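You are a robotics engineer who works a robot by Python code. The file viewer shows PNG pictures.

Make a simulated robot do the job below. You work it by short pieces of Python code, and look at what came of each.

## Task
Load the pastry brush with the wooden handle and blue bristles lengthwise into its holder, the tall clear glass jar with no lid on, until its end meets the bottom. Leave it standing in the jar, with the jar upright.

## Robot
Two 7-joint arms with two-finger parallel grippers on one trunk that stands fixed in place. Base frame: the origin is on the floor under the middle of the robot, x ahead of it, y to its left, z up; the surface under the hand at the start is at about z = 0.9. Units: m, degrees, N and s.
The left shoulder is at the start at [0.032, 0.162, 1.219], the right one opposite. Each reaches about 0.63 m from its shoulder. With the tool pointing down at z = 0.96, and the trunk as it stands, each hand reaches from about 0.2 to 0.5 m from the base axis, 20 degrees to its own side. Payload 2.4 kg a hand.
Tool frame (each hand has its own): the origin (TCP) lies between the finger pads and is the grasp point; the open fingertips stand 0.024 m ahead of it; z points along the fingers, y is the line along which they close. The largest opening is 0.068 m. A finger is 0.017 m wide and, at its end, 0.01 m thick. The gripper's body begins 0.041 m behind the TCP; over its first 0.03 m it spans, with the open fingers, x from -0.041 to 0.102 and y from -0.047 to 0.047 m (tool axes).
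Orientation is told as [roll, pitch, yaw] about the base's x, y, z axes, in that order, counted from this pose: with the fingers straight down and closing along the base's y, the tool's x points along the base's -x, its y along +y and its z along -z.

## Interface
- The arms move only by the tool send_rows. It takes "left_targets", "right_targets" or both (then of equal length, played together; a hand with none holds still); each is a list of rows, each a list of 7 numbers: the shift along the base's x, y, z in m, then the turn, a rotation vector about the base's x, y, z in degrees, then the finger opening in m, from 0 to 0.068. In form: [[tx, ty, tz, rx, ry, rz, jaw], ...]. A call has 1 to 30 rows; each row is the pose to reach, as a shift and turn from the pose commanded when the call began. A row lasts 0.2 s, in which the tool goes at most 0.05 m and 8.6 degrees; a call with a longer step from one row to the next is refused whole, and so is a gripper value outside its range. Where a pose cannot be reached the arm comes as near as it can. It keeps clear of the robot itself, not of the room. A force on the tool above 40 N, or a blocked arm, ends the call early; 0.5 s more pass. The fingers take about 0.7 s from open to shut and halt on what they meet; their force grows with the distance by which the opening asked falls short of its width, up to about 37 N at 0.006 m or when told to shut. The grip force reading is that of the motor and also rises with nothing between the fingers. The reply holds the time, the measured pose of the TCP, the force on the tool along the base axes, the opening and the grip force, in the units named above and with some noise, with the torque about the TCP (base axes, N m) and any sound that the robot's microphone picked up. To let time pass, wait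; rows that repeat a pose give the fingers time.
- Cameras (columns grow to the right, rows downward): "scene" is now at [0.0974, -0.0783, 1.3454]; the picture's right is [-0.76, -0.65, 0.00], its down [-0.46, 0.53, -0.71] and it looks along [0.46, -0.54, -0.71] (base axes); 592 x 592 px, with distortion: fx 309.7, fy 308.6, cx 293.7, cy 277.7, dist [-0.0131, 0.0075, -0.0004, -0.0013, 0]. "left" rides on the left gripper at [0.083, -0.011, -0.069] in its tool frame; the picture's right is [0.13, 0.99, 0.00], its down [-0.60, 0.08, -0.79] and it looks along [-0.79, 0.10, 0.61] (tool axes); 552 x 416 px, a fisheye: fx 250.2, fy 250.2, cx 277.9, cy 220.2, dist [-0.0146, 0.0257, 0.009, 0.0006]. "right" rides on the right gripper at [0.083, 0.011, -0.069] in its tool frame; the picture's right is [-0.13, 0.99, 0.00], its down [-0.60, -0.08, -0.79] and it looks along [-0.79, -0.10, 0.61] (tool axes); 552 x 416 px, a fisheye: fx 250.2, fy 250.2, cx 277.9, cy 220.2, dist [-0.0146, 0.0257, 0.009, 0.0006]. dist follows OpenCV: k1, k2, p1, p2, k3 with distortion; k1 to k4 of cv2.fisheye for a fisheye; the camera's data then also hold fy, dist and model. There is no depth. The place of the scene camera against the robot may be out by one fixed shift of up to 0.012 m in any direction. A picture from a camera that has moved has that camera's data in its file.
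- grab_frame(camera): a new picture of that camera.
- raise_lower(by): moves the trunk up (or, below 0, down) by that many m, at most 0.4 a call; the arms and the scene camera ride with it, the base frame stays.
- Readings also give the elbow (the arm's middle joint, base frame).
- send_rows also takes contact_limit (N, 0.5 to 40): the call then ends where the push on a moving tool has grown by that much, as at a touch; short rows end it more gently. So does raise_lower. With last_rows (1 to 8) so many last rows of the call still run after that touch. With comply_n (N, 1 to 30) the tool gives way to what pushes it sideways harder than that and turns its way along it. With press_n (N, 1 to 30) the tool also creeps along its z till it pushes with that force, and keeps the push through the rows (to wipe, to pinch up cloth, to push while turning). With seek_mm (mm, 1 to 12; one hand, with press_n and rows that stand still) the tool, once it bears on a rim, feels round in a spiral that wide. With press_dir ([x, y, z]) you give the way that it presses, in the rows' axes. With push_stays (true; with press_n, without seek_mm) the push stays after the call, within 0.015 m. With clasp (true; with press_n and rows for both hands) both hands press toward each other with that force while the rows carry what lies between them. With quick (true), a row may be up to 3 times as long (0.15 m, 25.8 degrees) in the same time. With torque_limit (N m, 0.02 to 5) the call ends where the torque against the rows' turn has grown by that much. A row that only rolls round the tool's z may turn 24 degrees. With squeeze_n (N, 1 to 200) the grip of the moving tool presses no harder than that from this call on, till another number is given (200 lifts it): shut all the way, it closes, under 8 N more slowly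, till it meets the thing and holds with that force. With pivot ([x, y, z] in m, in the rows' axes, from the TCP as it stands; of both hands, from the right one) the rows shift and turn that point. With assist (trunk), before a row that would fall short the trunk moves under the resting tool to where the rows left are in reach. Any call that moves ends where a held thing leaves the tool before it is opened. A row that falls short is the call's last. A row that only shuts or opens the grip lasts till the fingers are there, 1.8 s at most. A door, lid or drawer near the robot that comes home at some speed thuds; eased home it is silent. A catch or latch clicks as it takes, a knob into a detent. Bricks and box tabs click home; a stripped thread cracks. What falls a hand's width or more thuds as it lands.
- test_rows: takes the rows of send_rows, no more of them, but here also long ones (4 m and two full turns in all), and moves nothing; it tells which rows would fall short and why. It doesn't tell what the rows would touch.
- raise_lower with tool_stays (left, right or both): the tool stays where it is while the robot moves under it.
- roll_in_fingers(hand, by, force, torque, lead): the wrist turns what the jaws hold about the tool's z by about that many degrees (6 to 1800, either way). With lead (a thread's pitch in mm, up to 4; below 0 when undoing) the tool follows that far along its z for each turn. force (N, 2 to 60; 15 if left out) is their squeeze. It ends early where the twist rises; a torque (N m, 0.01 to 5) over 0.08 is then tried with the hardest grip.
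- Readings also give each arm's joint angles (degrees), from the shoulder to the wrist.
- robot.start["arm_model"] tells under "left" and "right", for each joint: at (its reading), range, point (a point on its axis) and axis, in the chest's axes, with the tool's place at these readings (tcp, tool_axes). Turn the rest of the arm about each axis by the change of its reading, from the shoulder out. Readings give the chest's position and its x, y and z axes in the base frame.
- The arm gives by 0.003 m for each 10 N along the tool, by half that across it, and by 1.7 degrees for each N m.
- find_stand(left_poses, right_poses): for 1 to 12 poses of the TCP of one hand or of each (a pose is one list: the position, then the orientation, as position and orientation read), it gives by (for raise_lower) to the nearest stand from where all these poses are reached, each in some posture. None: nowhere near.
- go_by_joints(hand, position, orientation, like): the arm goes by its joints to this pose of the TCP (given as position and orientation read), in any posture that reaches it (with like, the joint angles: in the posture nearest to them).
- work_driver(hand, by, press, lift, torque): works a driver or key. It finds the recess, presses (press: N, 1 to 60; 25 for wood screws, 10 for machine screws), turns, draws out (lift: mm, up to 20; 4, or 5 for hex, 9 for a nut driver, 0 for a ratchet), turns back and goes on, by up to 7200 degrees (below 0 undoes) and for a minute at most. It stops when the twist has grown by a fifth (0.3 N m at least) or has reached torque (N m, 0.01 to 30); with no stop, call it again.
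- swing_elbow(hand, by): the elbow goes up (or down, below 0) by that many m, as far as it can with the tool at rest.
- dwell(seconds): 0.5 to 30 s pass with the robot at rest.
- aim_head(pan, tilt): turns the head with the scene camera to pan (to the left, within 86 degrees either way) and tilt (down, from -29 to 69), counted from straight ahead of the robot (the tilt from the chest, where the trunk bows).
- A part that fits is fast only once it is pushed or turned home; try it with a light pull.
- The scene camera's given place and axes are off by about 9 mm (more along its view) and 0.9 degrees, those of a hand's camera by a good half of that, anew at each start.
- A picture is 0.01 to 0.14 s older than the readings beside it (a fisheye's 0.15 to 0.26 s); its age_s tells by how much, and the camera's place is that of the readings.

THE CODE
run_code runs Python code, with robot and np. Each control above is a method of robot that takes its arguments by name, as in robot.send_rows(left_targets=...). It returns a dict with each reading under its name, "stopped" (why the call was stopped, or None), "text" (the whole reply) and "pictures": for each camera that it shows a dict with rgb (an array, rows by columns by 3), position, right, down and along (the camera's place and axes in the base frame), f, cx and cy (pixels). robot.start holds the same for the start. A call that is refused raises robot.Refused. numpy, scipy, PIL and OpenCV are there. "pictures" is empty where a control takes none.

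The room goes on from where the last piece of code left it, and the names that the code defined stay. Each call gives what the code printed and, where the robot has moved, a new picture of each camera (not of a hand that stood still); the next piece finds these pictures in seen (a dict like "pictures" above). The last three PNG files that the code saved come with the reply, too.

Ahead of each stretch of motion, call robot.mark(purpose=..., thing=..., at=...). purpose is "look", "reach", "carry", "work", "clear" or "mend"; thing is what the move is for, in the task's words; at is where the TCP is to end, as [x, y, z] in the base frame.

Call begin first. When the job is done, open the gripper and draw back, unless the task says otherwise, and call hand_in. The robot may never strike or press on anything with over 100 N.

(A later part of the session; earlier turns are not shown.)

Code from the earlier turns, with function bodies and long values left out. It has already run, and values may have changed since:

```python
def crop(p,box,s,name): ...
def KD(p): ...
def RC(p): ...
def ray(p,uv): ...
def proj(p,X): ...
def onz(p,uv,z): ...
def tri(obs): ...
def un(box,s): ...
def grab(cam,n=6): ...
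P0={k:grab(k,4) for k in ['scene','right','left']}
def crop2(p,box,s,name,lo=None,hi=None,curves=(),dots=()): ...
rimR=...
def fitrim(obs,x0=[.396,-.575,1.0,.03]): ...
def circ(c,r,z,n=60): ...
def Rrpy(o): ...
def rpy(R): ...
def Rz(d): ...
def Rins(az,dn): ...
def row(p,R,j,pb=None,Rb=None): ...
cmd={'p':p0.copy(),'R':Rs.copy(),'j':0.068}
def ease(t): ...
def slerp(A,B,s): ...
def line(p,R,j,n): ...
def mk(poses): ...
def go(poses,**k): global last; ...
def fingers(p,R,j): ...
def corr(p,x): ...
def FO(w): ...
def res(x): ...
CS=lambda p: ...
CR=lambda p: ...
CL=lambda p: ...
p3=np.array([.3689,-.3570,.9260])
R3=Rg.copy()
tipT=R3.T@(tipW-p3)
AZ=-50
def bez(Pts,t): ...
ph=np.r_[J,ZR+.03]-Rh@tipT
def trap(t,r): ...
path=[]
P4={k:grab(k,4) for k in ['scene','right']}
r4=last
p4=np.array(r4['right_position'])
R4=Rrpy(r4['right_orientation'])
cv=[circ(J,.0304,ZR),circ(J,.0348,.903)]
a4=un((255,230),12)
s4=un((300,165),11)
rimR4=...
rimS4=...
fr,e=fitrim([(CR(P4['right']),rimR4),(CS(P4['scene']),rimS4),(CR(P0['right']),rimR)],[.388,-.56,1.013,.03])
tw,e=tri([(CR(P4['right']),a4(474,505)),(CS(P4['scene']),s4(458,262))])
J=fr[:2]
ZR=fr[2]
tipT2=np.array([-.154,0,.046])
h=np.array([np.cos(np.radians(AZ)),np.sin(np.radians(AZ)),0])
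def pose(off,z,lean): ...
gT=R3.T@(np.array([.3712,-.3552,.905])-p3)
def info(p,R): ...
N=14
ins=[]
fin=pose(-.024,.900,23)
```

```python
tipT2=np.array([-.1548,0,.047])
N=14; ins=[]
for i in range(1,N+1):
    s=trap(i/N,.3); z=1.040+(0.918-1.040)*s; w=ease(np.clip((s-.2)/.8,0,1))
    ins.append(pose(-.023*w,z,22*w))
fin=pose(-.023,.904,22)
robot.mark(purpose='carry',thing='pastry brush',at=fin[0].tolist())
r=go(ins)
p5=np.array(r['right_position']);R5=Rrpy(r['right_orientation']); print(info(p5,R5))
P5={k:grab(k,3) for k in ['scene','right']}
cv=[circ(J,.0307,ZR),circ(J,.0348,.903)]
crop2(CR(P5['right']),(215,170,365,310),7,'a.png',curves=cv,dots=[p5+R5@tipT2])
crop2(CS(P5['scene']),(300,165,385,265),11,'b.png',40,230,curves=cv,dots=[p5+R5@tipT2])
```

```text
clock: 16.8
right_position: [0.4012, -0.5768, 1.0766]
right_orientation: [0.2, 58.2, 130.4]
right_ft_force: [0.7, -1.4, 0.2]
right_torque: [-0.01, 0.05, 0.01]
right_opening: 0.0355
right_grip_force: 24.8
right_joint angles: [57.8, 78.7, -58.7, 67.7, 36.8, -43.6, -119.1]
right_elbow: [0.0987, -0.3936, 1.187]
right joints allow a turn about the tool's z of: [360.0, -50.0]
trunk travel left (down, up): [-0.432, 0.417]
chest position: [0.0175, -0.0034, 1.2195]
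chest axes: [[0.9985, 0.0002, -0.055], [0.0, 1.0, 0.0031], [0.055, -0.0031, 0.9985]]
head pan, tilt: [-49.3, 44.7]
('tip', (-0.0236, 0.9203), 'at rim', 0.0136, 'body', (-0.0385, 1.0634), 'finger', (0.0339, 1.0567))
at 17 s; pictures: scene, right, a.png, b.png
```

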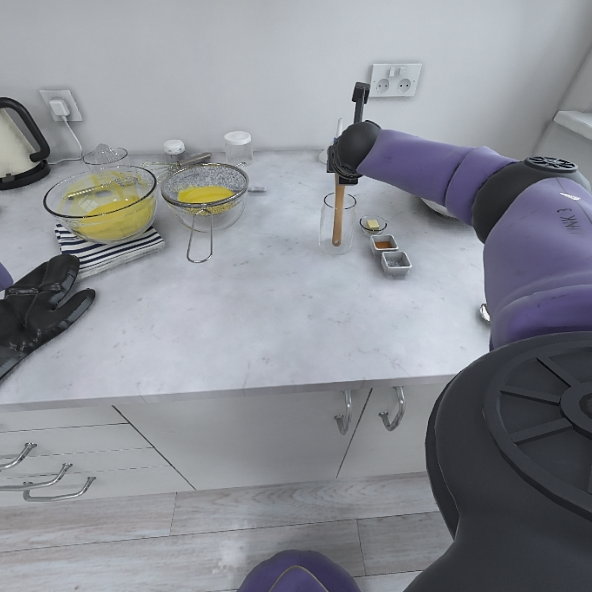

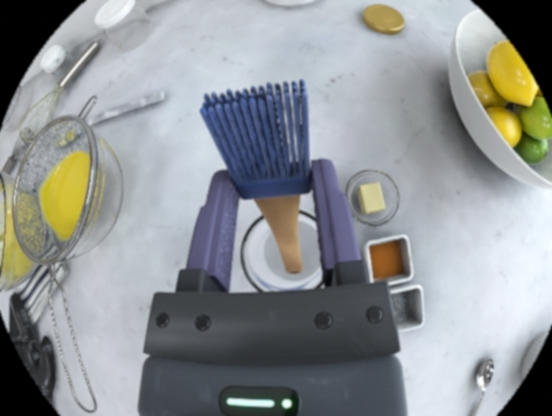

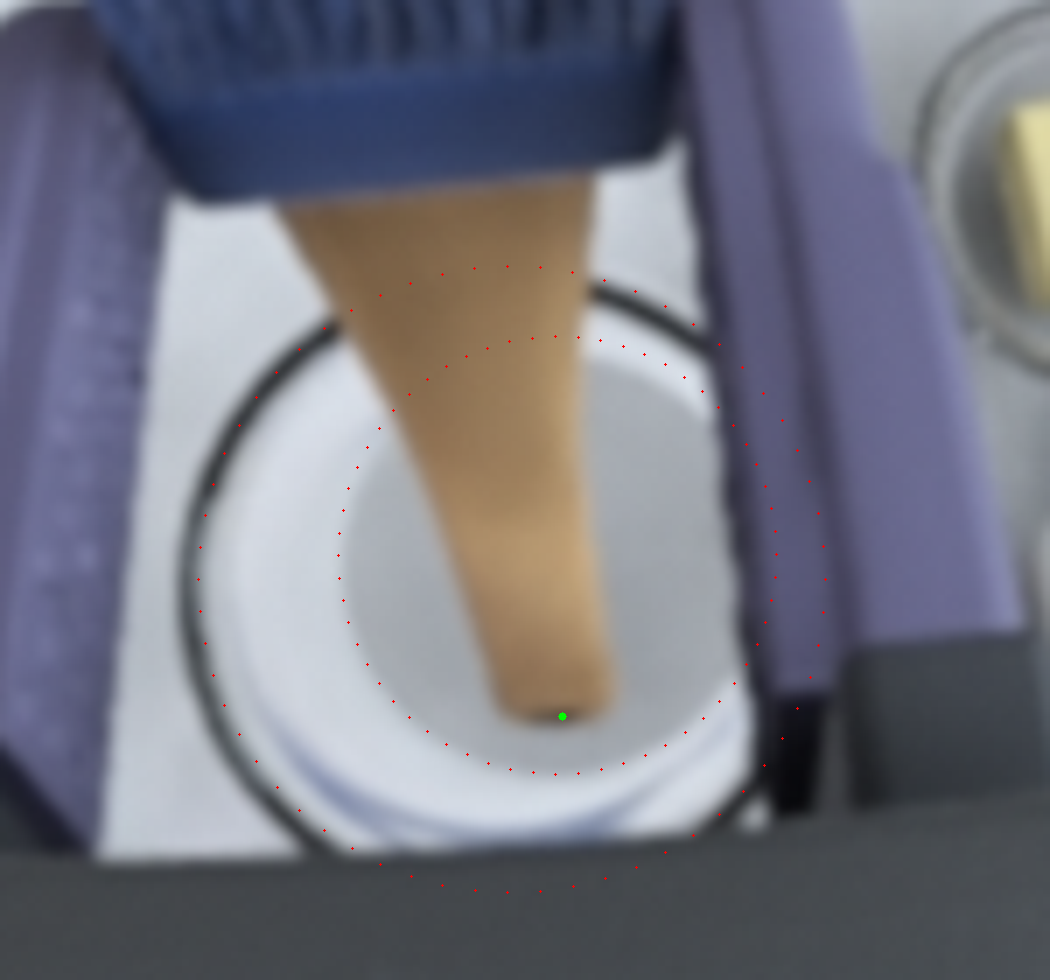

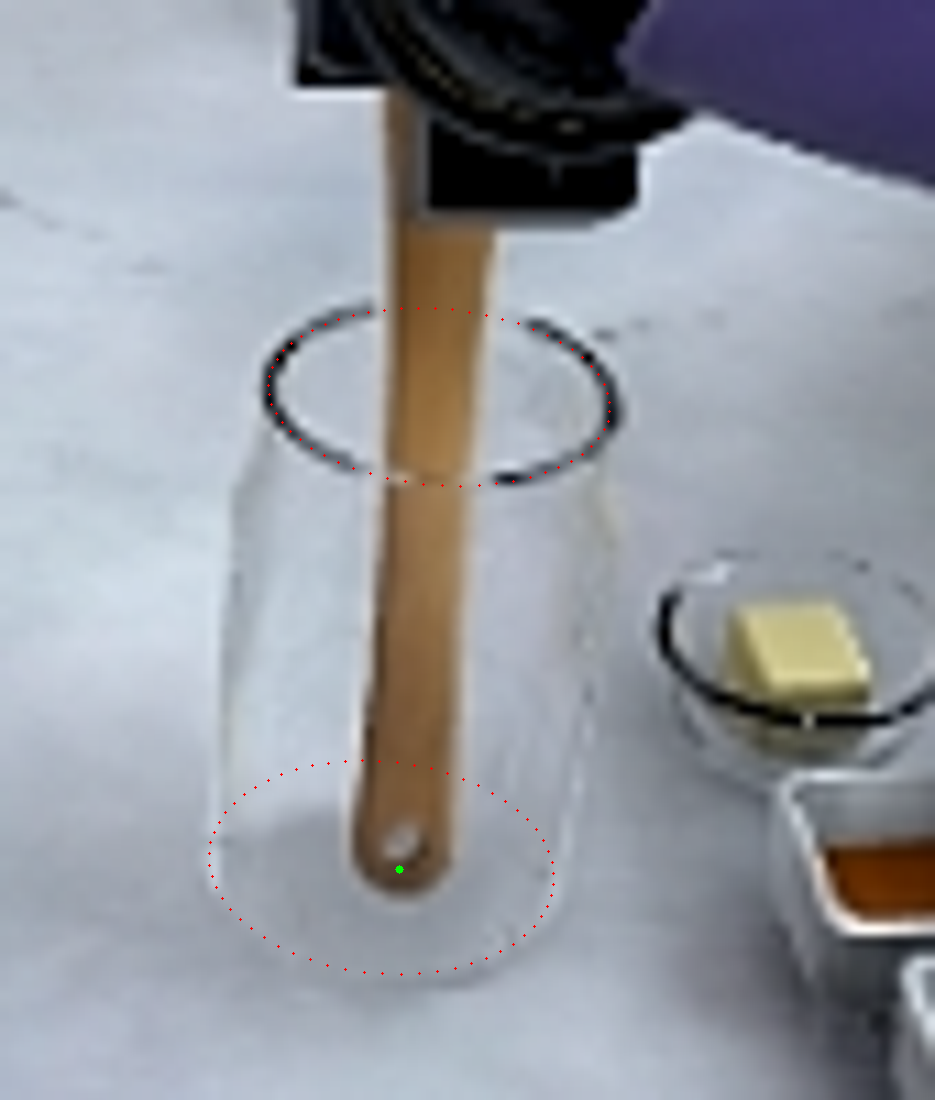

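```python
robot.mark(purpose='carry',thing='pastry brush',at=fin[0].tolist())
r=go([pose(-.023,z,22) for z in np.linspace(.915,.900,8)],contact_limit=1.8)
p6=np.array(r['right_position']);R6=Rrpy(r['right_orientation']); print(r['stopped'],info(p6,R6))
P6={k:grab(k,3) for k in ['scene','right']}
crop2(CR(P6['right']),(215,170,365,310),7,'a.png',curves=cv,dots=[p6+R6@tipT2])
crop2(CS(P6['scene']),(300,165,385,265),11,'b.png',40,230,curves=cv,dots=[p6+R6@tipT2])
```

```text
clock: 18.9
right_position: [0.4005, -0.5768, 1.0618]
right_orientation: [0.4, 58.2, 130.4]
right_ft_force: [-0.4, -0.8, 1.7]
right_torque: [-0.02, -0.03, 0.02]
right_opening: 0.0355
right_grip_force: 25.0
right_joint angles: [55.8, 77.7, -59.3, 66.5, 34.9, -41.5, -116.4]
right_elbow: [0.1017, -0.3925, 1.1872]
right joints allow a turn about the tool's z of: [360.0, -60.0]
trunk travel left (down, up): [-0.432, 0.417]
chest position: [0.0174, -0.0033, 1.2196]
chest axes: [[0.9985, 0.0002, -0.0549], [0.0, 1.0, 0.0029], [0.0549, -0.0029, 0.9985]]
head pan, tilt: [-49.3, 44.7]
stopped in row 8 (right hand): the force on the tool changed by as much as was asked; the commanded pose now lies on the row's line, as far along as the tool got
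stopped in row 8 (right hand): the force on the tool changed by as much as was asked; the commanded pose now lies on the row's line, as far along as the tool got ('tip', (-0.0241, 0.9055), 'at rim', 0.0192, 'body', (-0.0389, 1.0486), 'finger', (0.0335, 1.0419))
at 19 s; pictures: scene, right, a.png, b.png
```

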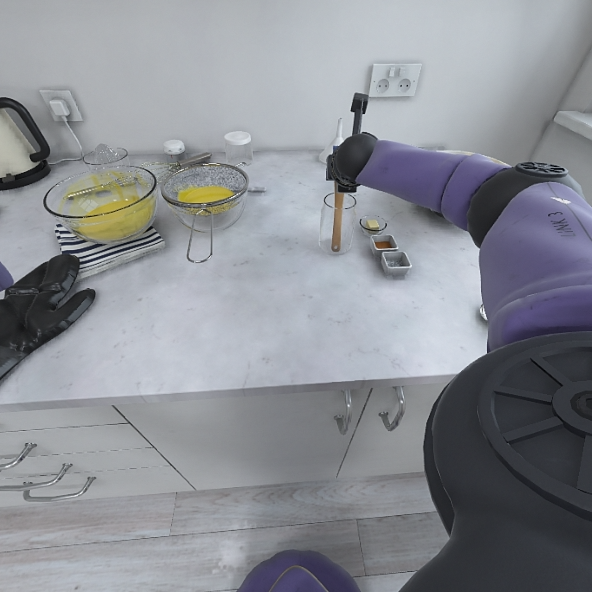

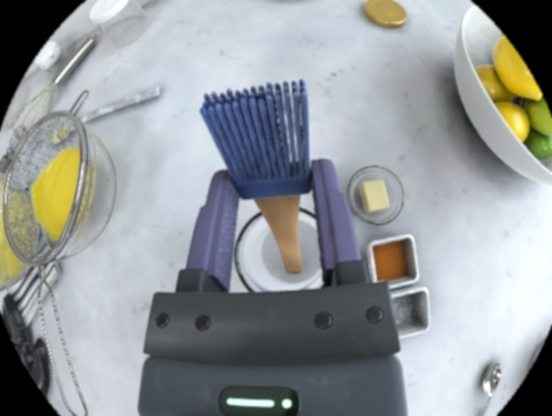

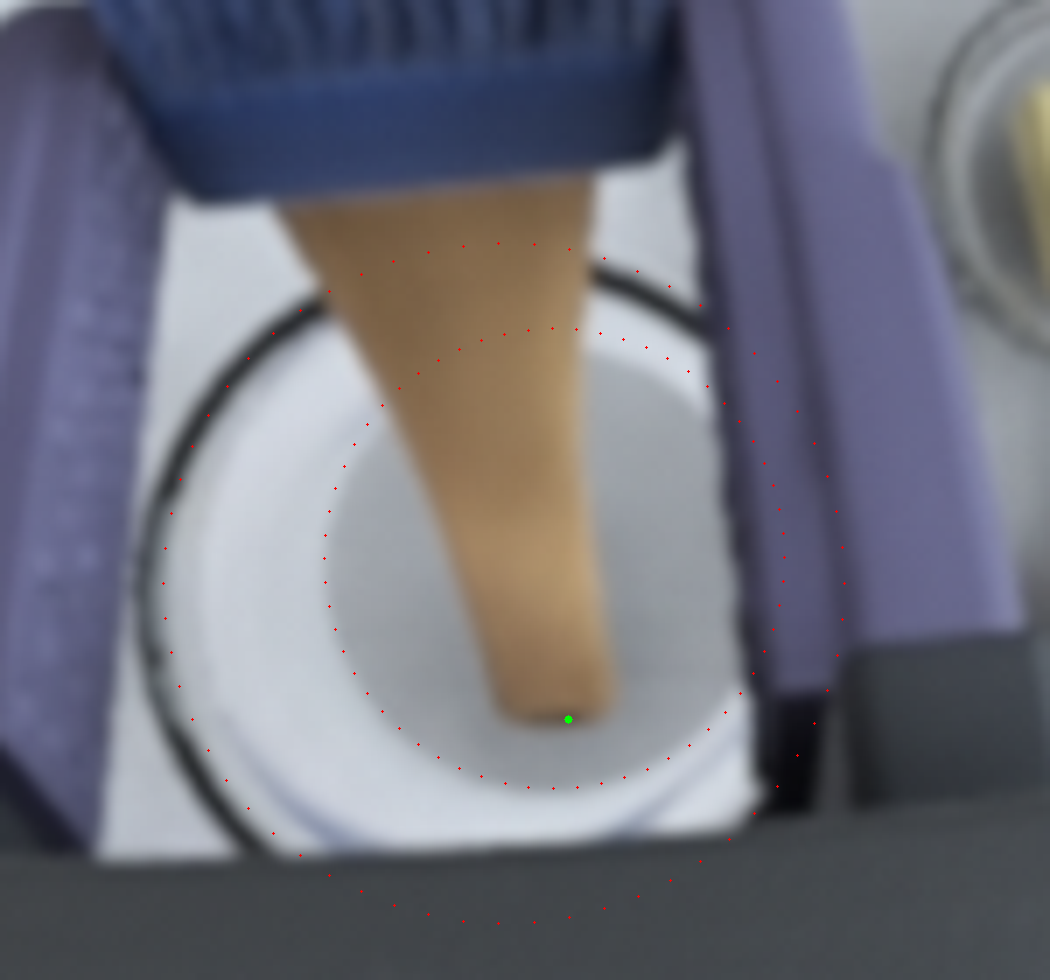

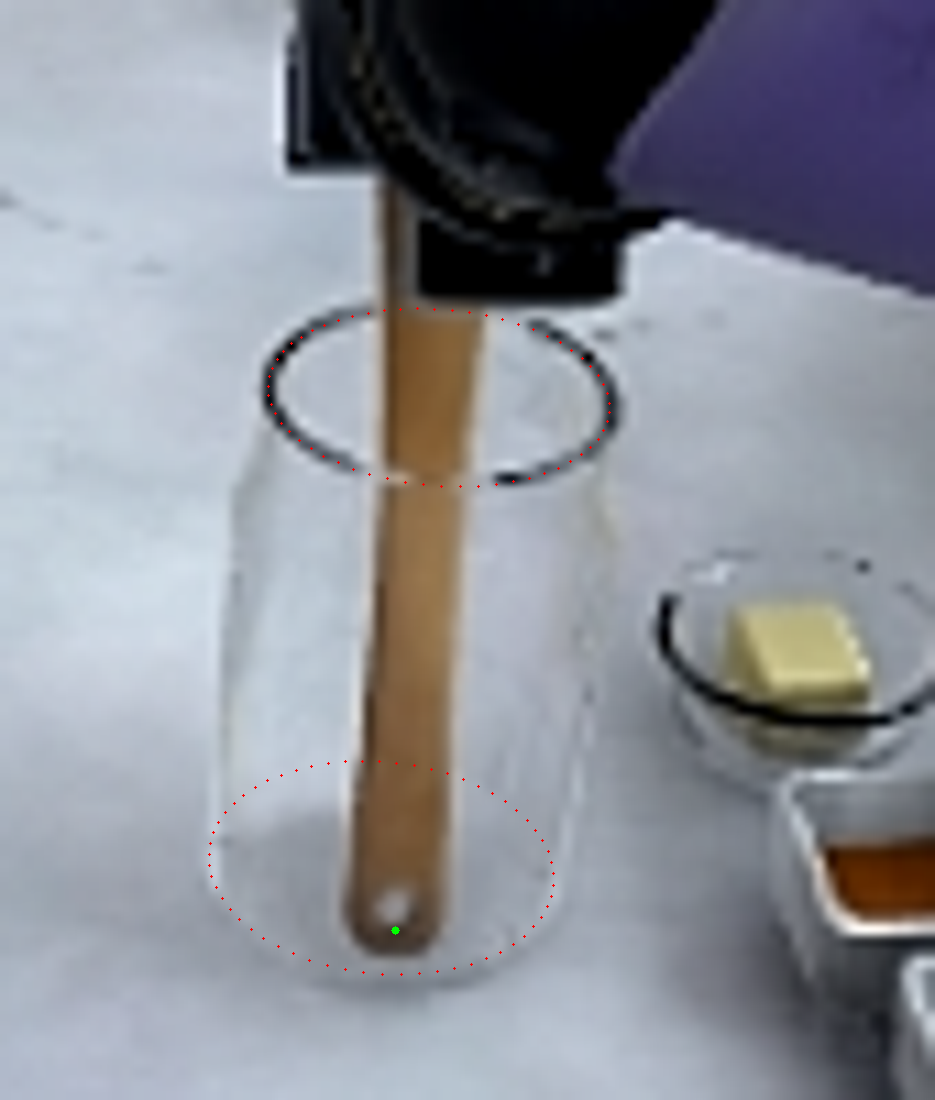

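```python
pend=cmd['p']-cmd['R'][:,2]*0.10+np.array([0,0,.03])
robot.mark(purpose='clear',thing='pastry brush',at=pend.tolist())
r=go([(cmd['p'],cmd['R'],0.046),(cmd['p'],cmd['R'],0.068)])
crop2(CS(r['pictures']['scene']),(300,165,385,265),11,'b.png',40,230,curves=cv)
```

```text
clock: 19.9
right_position: [0.4003, -0.5767, 1.0614]
right_orientation: [0.4, 57.8, 130.5]
right_ft_force: [-0.1, 0.2, 0.4]
right_mean force: [0.14, -0.19, 0.18]
right_torque: [-0.01, 0.02, 0.01]
right_opening: 0.068
right_grip_force: 0.1
right_joint angles: [55.8, 77.7, -59.3, 66.5, 35.1, -41.6, -116.6]
right_elbow: [0.1017, -0.3925, 1.1872]
right joints allow a turn about the tool's z of: [360.0, -60.0]
trunk travel left (down, up): [-0.432, 0.417]
chest position: [0.0175, -0.0033, 1.2195]
chest axes: [[0.9985, 0.0002, -0.055], [0.0, 1.0, 0.003], [0.055, -0.003, 0.9985]]
head pan, tilt: [-49.3, 44.7]
Traceback (most recent call last):
  File "code19", line 5, in <module>
    crop2(CS(r['pictures']['scene']),(300,165,385,265),11,'b.png',40,230,curves=cv)
             ~~~~~~~~~~~~~^^^^^^^^^
KeyError: 'scene'
at 20 s; pictures: scene, right
```

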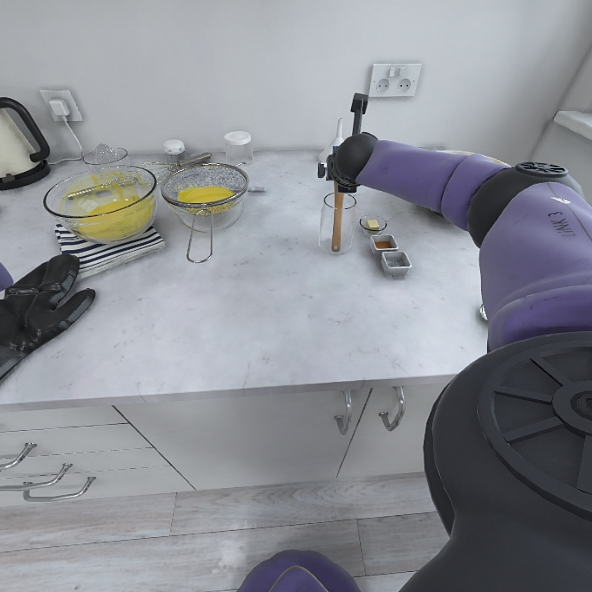

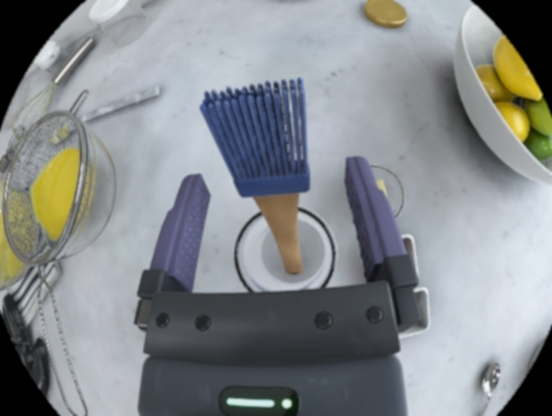

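```python
pend=cmd['p']-cmd['R'][:,2]*0.12+np.array([0,0,.03])
robot.mark(purpose='clear',thing='pastry brush',at=pend.tolist())
L=line(pend,cmd['R'],0.068,7)
t=robot.test_rows(right_targets=mk(L))['text']; print(t)
if 'every row' in t: r=go(L)
P7={k:grab(k,3) for k in ['scene','right']}
crop2(CS(P7['scene']),(290,125,400,265),8,'b.png',40,230,curves=cv)
crop2(CR(P7['right']),(210,40,370,260),5,'a.png',curves=cv)
```

```text
every row is in reach
clock: 21.6
right_position: [0.3346, -0.4979, 1.1556]
right_orientation: [0.4, 58.1, 130.4]
right_ft_force: [0.0, 0.1, -0.4]
right_torque: [0.01, 0.0, 0.02]
right_opening: 0.068
right_grip_force: 0.1
right_joint angles: [57.4, 102.1, -54.2, 110.2, 41.7, -64.0, -105.5]
right_elbow: [0.0193, -0.4026, 1.2453]
right joints allow a turn about the tool's z of: [280.0, -70.0]
trunk travel left (down, up): [-0.432, 0.417]
chest position: [0.0168, -0.003, 1.2196]
chest axes: [[0.9985, 0.0001, -0.0545], [0.0, 1.0, 0.0027], [0.0545, -0.0027, 0.9985]]
head pan, tilt: [-49.3, 44.7]
at 22 s; pictures: scene, right, b.png, a.png
```

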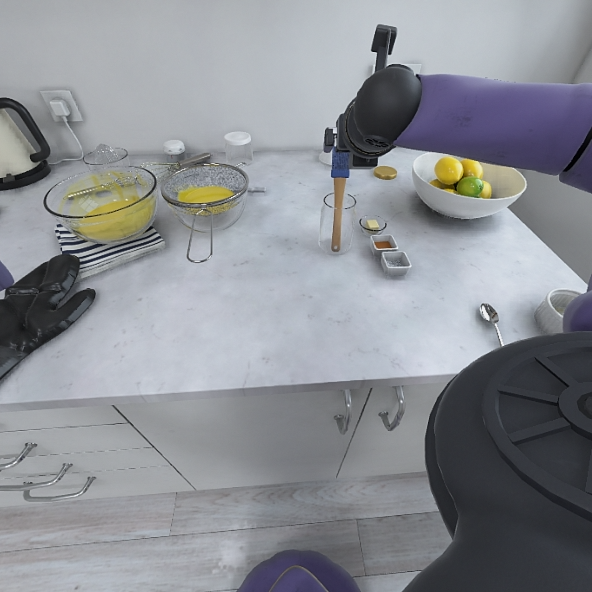

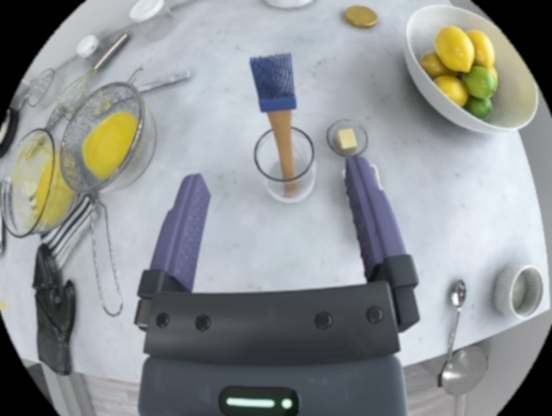

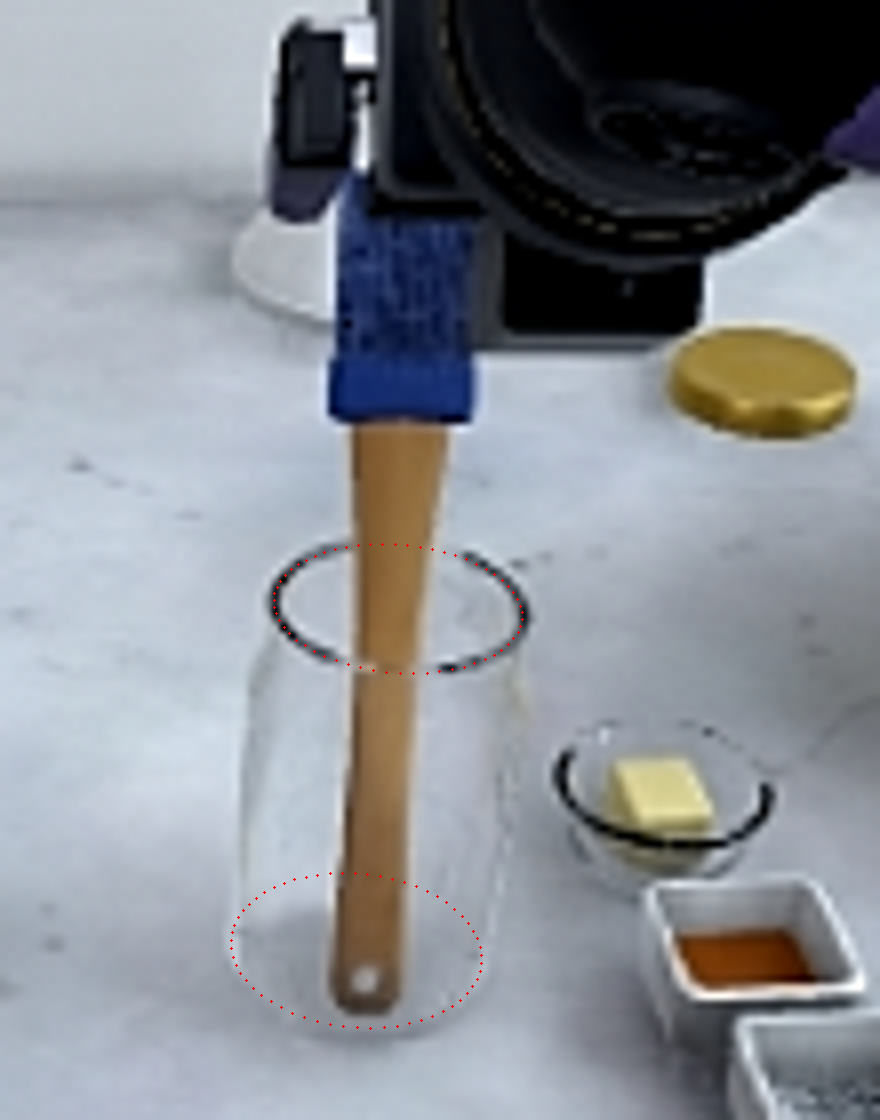

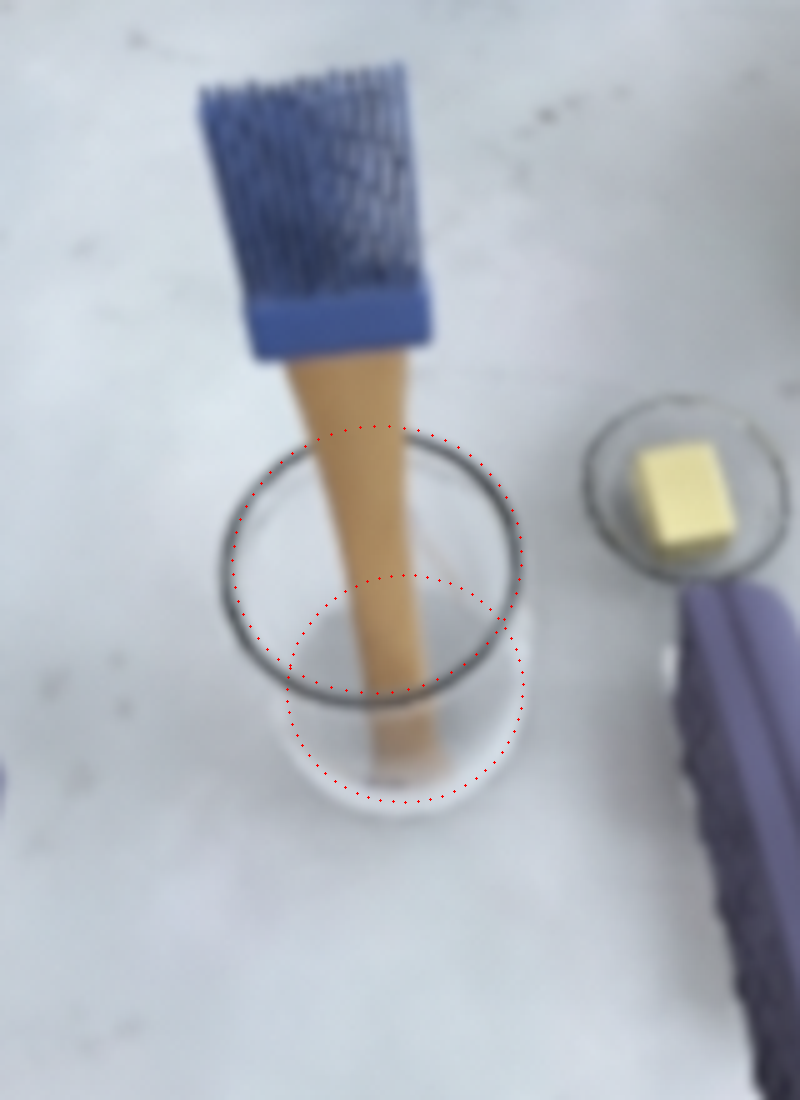

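Request:
hand_in()

```text
Handed in.
```

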